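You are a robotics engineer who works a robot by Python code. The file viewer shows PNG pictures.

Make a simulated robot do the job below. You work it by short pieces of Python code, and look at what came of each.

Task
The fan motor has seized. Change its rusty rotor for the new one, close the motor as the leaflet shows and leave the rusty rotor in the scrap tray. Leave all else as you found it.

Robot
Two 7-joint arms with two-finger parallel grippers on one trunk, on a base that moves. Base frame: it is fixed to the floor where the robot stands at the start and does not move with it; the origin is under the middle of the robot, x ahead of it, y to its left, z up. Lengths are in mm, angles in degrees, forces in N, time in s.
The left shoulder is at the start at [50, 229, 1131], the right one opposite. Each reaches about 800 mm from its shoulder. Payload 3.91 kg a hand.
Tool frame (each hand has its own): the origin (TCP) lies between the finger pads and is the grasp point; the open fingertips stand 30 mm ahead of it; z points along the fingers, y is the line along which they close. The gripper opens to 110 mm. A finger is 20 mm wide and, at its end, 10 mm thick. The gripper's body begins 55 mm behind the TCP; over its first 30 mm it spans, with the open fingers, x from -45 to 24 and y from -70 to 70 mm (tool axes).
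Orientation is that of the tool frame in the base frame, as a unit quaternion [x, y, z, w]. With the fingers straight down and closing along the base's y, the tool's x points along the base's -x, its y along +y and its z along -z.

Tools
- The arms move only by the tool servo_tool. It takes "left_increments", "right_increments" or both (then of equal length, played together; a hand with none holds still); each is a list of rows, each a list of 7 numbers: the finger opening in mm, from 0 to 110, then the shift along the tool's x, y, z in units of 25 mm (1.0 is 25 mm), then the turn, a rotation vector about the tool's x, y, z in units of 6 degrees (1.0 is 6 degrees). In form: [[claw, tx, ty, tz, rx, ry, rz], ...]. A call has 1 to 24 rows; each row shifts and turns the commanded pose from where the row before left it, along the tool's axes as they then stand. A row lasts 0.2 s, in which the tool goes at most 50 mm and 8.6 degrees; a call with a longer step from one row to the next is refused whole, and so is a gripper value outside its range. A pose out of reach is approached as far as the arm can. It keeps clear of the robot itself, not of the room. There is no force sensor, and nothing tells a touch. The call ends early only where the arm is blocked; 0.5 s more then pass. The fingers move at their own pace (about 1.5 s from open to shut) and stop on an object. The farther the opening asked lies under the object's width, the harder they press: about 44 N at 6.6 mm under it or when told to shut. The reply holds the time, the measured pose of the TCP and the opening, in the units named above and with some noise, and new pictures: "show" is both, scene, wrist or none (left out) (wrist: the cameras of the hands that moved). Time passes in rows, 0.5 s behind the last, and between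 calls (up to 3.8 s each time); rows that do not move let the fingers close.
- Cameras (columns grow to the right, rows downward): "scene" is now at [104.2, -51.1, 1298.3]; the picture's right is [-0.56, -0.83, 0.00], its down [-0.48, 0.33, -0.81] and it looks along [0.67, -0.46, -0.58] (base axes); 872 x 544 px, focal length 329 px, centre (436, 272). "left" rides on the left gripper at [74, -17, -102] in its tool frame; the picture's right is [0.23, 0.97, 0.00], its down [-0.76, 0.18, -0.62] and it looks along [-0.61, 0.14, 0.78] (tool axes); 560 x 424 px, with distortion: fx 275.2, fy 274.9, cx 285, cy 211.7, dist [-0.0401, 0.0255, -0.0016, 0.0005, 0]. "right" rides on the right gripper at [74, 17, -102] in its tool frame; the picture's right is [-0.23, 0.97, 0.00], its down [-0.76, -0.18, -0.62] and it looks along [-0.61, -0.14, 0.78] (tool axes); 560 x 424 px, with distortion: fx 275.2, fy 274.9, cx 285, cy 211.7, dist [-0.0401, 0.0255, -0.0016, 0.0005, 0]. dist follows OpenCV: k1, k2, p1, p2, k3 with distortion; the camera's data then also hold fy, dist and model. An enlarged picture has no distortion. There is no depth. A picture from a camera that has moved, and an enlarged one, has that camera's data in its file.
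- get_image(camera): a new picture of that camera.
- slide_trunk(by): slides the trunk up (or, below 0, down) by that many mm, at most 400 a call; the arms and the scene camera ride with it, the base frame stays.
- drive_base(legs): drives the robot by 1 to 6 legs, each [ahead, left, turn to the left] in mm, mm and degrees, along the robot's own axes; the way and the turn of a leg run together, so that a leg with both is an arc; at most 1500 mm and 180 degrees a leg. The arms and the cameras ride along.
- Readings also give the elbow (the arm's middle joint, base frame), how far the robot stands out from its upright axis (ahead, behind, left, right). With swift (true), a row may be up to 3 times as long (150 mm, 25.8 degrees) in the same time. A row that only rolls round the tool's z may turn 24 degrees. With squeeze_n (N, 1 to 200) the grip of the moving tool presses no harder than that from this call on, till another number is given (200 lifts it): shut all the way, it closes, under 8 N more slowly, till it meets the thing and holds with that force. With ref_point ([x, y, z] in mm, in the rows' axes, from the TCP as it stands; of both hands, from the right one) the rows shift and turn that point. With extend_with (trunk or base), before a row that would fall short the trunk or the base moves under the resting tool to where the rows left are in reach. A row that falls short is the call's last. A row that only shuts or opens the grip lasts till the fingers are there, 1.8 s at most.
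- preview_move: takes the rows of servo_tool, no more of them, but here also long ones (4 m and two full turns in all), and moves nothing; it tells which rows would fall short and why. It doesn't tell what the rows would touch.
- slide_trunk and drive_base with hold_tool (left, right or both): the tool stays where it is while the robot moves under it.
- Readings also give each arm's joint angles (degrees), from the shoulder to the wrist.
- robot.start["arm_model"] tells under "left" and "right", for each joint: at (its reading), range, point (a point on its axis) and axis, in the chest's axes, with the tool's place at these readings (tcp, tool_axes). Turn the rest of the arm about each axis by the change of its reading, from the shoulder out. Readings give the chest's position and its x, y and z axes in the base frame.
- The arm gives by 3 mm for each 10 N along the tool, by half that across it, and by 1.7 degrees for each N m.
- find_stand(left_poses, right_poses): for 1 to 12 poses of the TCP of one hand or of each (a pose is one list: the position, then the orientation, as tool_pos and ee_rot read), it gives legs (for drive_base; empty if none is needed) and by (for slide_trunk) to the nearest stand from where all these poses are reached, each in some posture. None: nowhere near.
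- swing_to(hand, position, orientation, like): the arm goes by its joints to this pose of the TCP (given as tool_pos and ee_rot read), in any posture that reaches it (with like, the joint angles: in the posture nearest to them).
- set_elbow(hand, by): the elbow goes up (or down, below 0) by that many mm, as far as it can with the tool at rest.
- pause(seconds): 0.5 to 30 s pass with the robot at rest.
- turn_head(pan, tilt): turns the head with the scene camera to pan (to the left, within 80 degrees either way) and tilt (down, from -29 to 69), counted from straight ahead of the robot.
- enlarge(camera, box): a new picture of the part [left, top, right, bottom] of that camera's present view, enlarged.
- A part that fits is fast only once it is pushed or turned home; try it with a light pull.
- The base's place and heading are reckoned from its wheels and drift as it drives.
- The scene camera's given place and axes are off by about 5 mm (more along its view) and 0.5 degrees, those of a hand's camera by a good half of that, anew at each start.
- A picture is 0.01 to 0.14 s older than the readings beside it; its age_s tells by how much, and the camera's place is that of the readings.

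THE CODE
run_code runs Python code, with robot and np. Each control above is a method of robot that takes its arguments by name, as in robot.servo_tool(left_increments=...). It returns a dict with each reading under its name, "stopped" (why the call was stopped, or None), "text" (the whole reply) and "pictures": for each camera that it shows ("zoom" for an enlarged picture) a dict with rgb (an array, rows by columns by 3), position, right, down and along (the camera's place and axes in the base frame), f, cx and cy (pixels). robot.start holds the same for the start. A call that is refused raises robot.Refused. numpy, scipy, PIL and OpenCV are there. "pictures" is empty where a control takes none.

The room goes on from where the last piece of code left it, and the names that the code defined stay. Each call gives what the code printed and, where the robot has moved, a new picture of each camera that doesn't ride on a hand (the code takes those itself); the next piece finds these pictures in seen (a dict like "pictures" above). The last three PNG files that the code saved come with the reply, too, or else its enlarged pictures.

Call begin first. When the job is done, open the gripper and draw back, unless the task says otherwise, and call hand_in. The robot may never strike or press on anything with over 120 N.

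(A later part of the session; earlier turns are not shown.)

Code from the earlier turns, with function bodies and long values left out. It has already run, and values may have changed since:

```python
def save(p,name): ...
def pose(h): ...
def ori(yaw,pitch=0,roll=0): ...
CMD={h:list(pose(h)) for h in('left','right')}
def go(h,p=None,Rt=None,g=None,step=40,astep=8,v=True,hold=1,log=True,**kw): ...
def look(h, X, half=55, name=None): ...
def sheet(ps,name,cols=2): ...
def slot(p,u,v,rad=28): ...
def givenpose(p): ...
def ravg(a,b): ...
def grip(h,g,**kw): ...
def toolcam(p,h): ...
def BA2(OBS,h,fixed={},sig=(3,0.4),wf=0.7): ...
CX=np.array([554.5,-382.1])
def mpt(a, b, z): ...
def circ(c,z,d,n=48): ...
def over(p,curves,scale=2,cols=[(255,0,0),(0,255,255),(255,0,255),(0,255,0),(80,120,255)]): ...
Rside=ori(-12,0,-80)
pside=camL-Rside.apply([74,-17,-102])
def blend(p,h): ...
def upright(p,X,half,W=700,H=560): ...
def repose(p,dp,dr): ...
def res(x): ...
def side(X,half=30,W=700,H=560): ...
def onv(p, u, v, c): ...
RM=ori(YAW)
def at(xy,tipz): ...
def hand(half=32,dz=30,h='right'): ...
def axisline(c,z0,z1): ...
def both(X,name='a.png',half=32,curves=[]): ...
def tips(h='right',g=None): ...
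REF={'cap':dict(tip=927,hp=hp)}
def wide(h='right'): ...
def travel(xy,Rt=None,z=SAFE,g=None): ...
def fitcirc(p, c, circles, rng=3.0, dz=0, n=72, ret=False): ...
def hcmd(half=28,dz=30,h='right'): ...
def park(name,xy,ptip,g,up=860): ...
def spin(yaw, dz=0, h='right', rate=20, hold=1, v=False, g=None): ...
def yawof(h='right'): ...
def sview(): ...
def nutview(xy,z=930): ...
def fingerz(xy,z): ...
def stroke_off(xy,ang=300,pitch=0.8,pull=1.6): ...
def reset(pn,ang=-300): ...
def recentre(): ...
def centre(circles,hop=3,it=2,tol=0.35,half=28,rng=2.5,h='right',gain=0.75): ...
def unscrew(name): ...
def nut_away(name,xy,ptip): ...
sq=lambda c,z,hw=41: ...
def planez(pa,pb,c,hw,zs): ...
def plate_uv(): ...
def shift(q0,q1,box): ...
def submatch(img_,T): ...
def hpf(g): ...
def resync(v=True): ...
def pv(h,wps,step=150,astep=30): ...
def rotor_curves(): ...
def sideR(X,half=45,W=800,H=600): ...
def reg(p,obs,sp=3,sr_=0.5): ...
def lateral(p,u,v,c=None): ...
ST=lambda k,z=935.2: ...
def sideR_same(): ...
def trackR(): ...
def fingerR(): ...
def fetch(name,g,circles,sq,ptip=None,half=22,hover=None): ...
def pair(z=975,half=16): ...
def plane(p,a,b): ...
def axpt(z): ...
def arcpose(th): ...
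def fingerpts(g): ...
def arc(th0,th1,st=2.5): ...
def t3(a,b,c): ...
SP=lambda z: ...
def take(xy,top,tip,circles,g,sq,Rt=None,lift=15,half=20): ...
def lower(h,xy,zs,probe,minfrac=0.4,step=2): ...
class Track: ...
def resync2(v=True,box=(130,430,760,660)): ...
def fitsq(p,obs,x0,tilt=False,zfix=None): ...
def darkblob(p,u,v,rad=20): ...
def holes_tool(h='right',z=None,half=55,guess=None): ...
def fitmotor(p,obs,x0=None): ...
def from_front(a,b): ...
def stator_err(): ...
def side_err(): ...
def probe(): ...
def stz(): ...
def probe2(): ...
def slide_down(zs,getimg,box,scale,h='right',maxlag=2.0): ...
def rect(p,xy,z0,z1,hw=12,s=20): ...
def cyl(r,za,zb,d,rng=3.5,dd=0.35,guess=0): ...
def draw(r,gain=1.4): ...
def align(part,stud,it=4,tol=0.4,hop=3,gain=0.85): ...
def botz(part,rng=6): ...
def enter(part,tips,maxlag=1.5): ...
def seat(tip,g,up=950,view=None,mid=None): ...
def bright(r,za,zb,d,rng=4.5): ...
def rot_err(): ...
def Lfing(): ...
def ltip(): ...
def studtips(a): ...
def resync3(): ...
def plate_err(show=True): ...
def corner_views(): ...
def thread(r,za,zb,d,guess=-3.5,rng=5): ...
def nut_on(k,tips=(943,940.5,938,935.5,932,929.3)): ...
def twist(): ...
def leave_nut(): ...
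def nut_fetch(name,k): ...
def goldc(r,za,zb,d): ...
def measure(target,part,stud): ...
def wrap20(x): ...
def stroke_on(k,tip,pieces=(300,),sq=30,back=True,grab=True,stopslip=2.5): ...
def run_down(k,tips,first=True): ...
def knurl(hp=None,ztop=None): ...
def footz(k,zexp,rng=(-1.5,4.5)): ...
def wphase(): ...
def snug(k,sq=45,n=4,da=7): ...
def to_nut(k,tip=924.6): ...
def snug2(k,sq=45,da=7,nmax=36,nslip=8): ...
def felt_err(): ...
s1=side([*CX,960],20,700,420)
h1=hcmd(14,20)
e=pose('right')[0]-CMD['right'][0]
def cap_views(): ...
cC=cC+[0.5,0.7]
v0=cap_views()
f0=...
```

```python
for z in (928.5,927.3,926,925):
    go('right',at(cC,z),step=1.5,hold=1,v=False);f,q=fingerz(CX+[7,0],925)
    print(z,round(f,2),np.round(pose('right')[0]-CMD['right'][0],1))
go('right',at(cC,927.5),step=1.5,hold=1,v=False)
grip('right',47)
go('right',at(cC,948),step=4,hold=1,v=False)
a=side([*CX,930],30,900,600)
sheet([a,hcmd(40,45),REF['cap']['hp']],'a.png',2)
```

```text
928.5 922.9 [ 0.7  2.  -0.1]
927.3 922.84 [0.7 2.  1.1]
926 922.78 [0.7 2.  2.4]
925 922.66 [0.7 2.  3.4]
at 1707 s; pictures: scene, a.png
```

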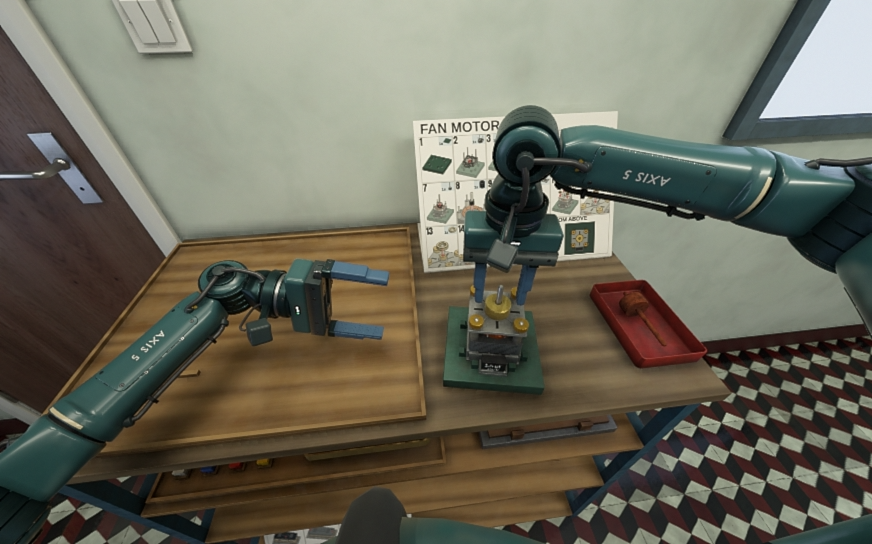

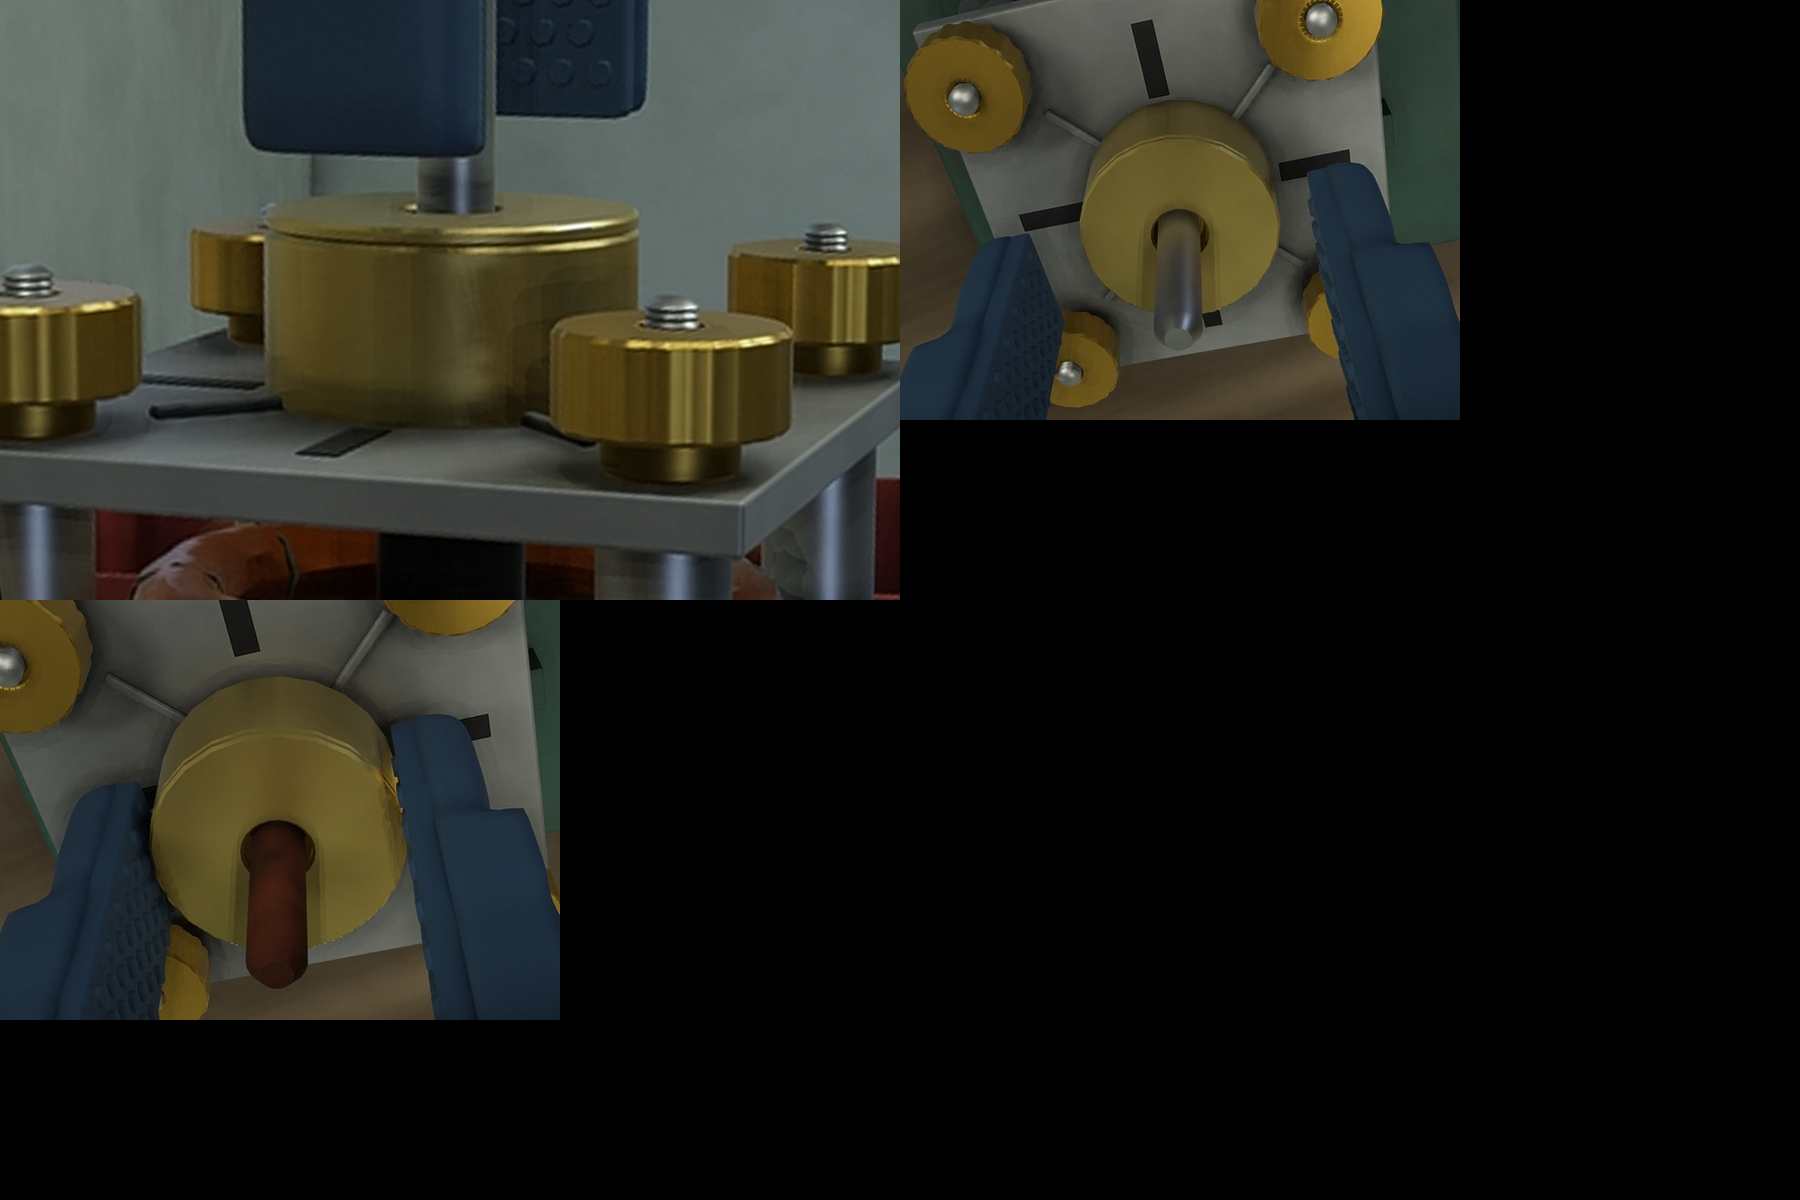

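```python
go('right',at(cC,1000),step=12,hold=1,v=False)
top=look('right',[*cC,915],62)
sfull=side([*CX,900],80,800,700)
go('right',[480,-520,1080],RM,g=110,step=30,hold=1,v=False)
tray=wide()
go('right',[400,-480,1100],ori(0),step=30,hold=1)
go('left',pside+[-20,30,90],Rside,v=False,hold=0)
go('left',[520,0,1080],ori(-5,0,-20),v=False,hold=0)
go('left',[420,200,1100],ori(0),hold=1)
sheet([sfull,top,tray],'a.png',2)
lf=robot.enlarge(camera='scene',box=[405,100,635,280])['pictures']['zoom'];save(lf,'b.png')
now=robot.get_image(camera='scene')['pictures']['scene']
sheet([robot.start['pictures']['scene'],now],'c.png',1)
```

```text
right cmd [ 400. -480. 1100.] [0. 0. 0.] meas-cmd [ 0.1  0.7 -2.6] [ 0.2 -0.1  0.2] gap 110.1 t 1711.3
t: 1716.5
left_tool_pos: [435.4, 172.8, 1094.5]
left_ee_rot: [0.005, 1.0, -0.027, 0.001]
left_finger_gap: 109.5
left_joint angles: [75.6, 87.9, -44.8, 118.6, -71.8, 115.2, -145.0]
left_elbow: [206.3, 314.9, 1145.6]
left hand out of reach, approached as far as the arm can: row 6 (row 6: joint 6 at its end (1 is at the shoulder); short by 30.0 mm and 3.0 degrees)
right_tool_pos: [400.2, -479.4, 1097.3]
right_ee_rot: [-0.002, 1.0, 0.002, 0.0]
right_finger_gap: 110.1
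right_joint angles: [102.4, 69.8, -66.3, 134.8, -60.5, 110.6, -108.8]
right_elbow: [295.2, -736.9, 1171.2]
left joints allow a turn about the tool's z of: [20.0, -310.0]
trunk travel left (down, up): [-351.0, 152.0]
robot x, y, heading: [128.3, -221.7, -0.1]
stands out: [356.0, 295.0, 600.0, 578.0]
chest position: [126.7, -221.4, 1136.5]
chest axes: [[1.0, -0.0016, 0.0], [0.0016, 1.0, 0.0], [0.0, 0.0, 1.0]]
head pan, tilt: [-10.1, 41.9]
left cmd [ 420.  200. 1100.] [-0.  0. -0.] meas-cmd [ 15.4 -27.2  -5.5] [-3.1 -0.1 -0.6] gap 109.5 t 1716.5
at 1716 s; pictures: scene, a.png, b.png, c.png
```

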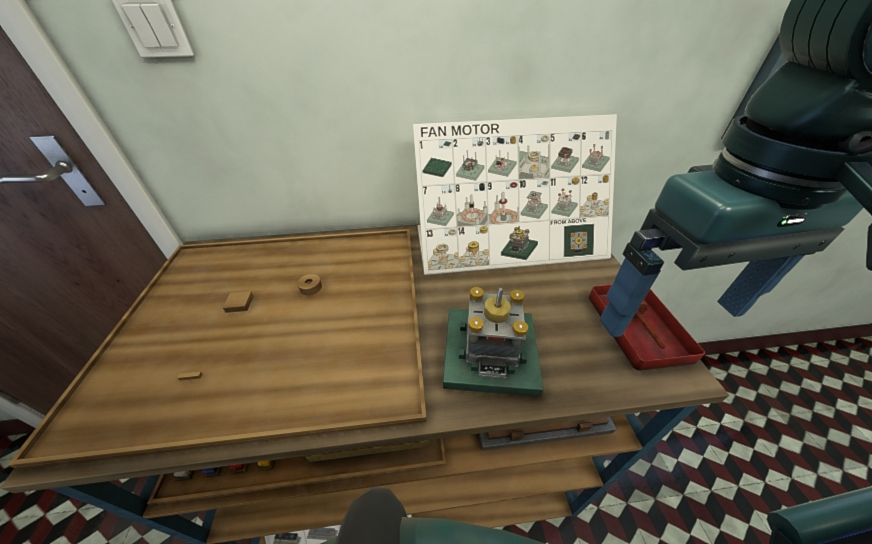

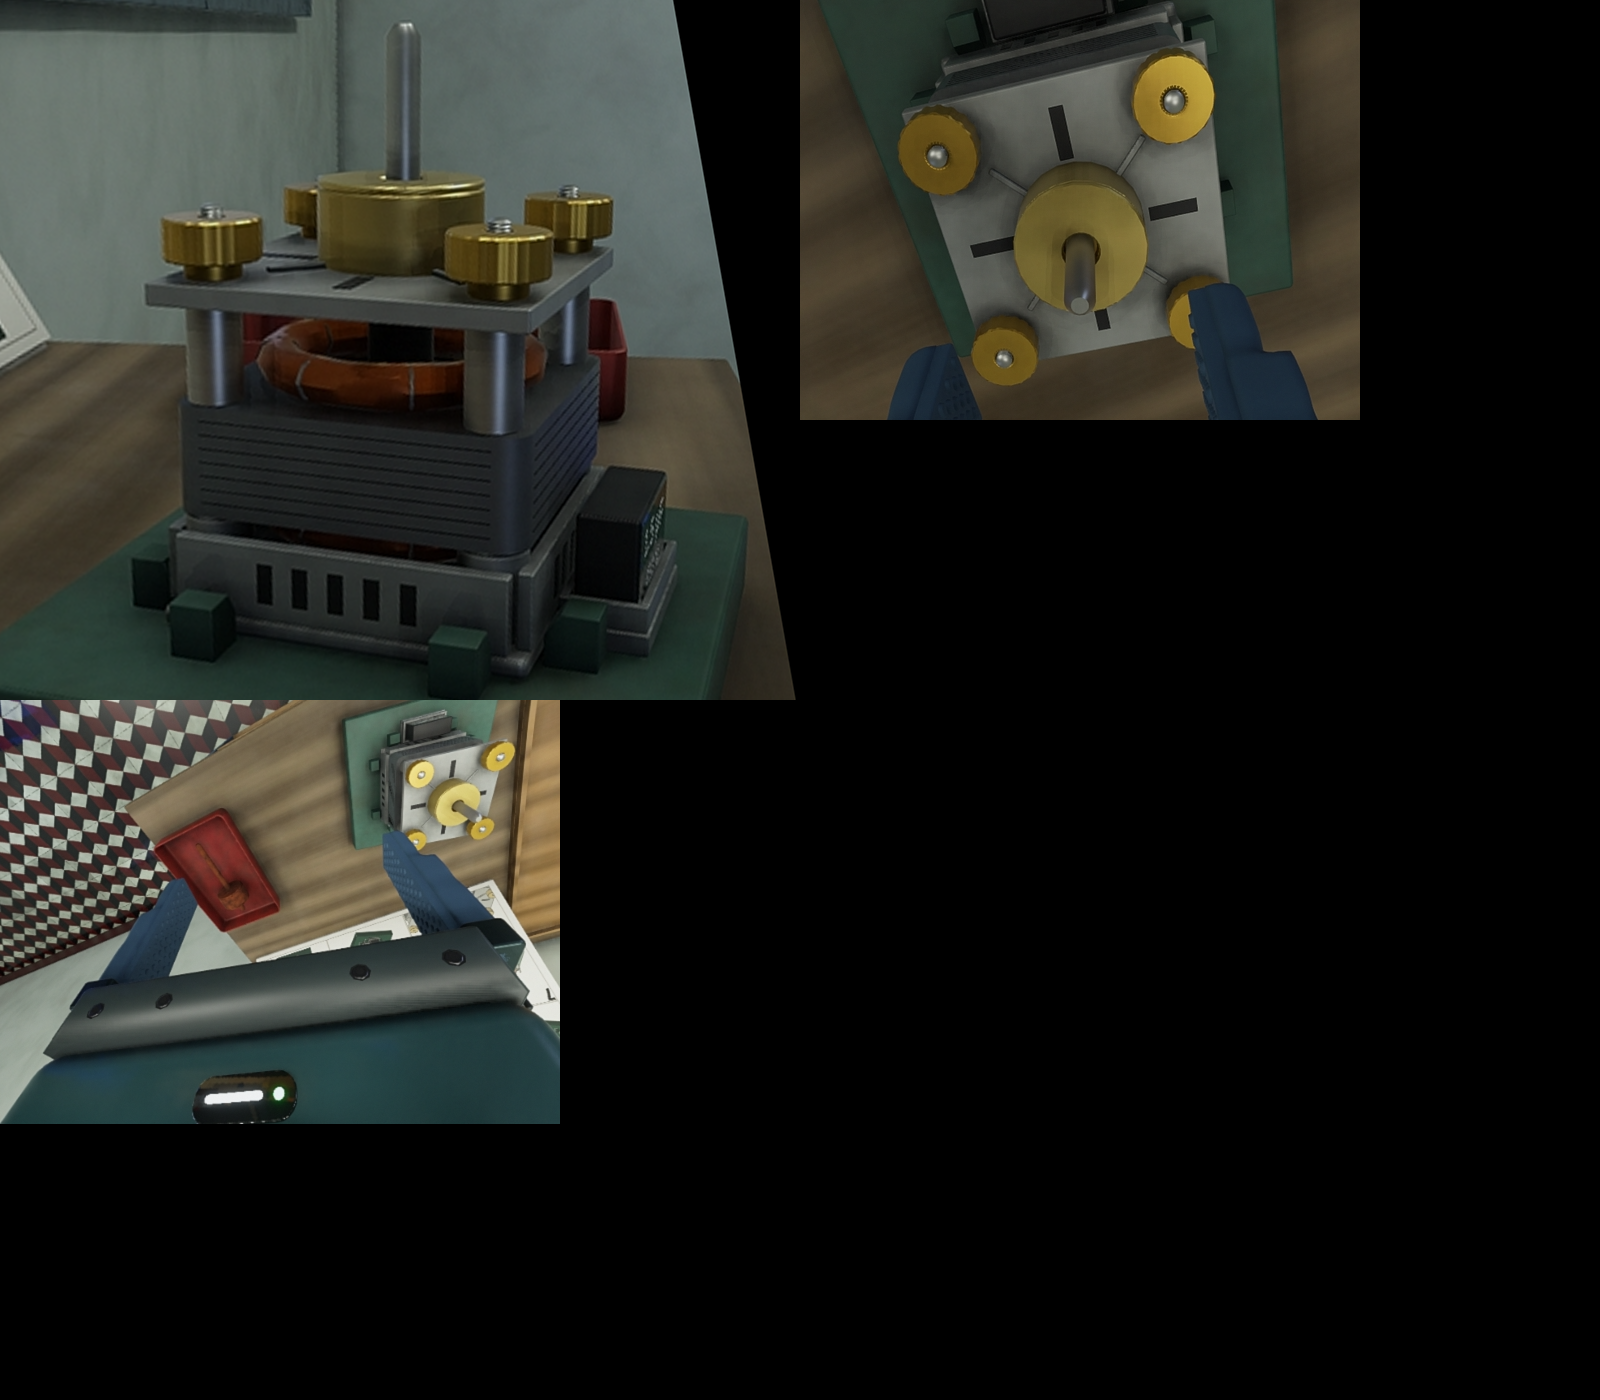

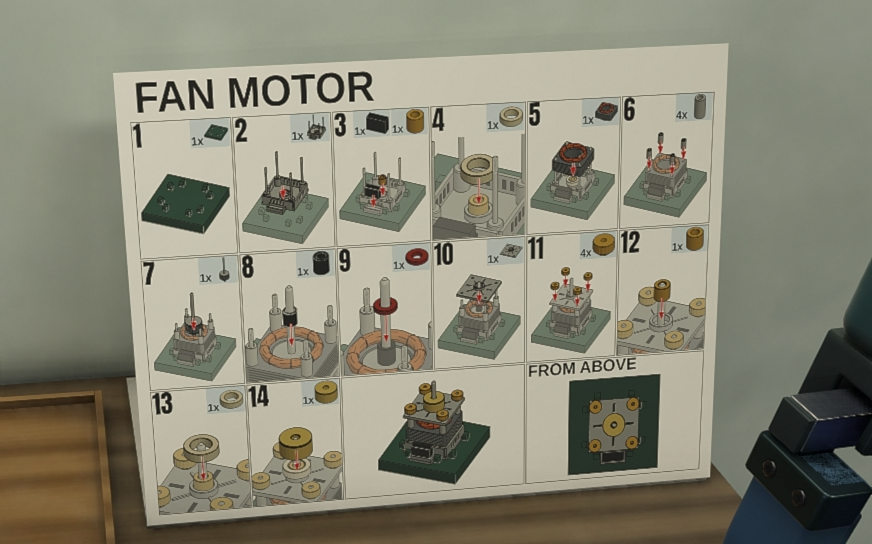

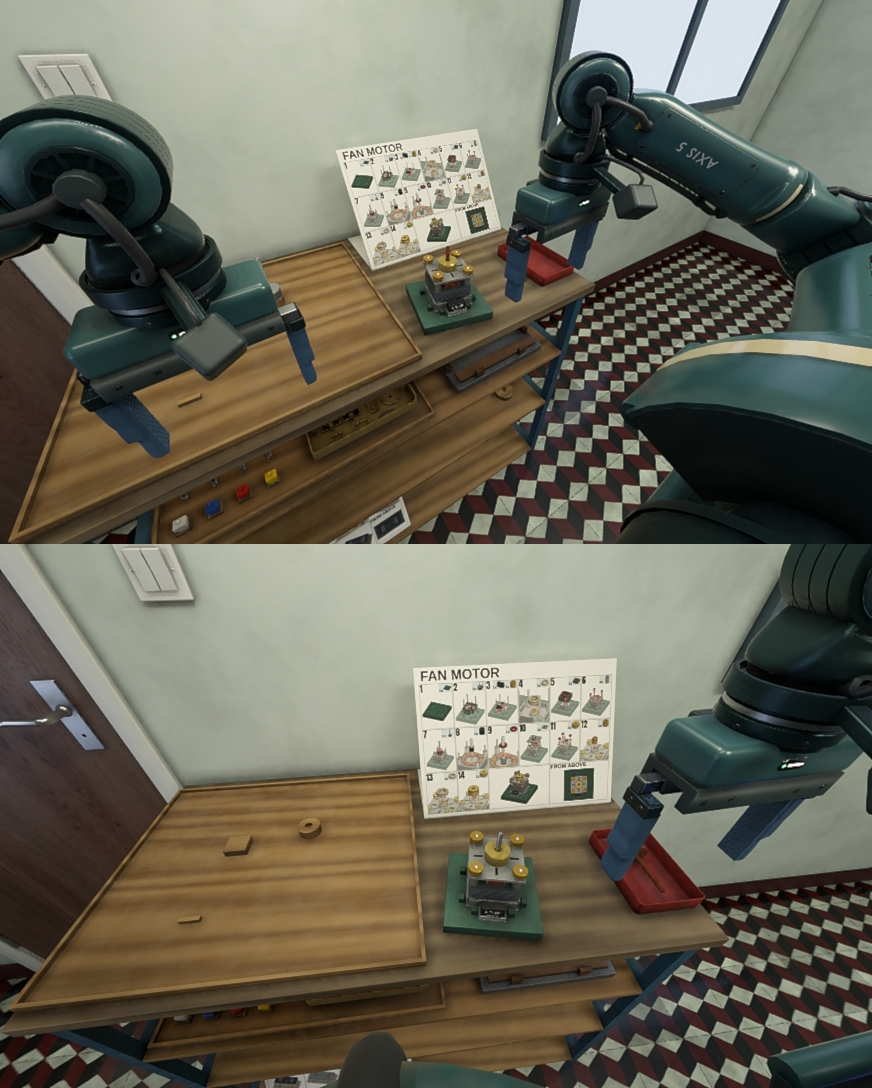

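Request:
hand_in()

```text
Handed in.
```

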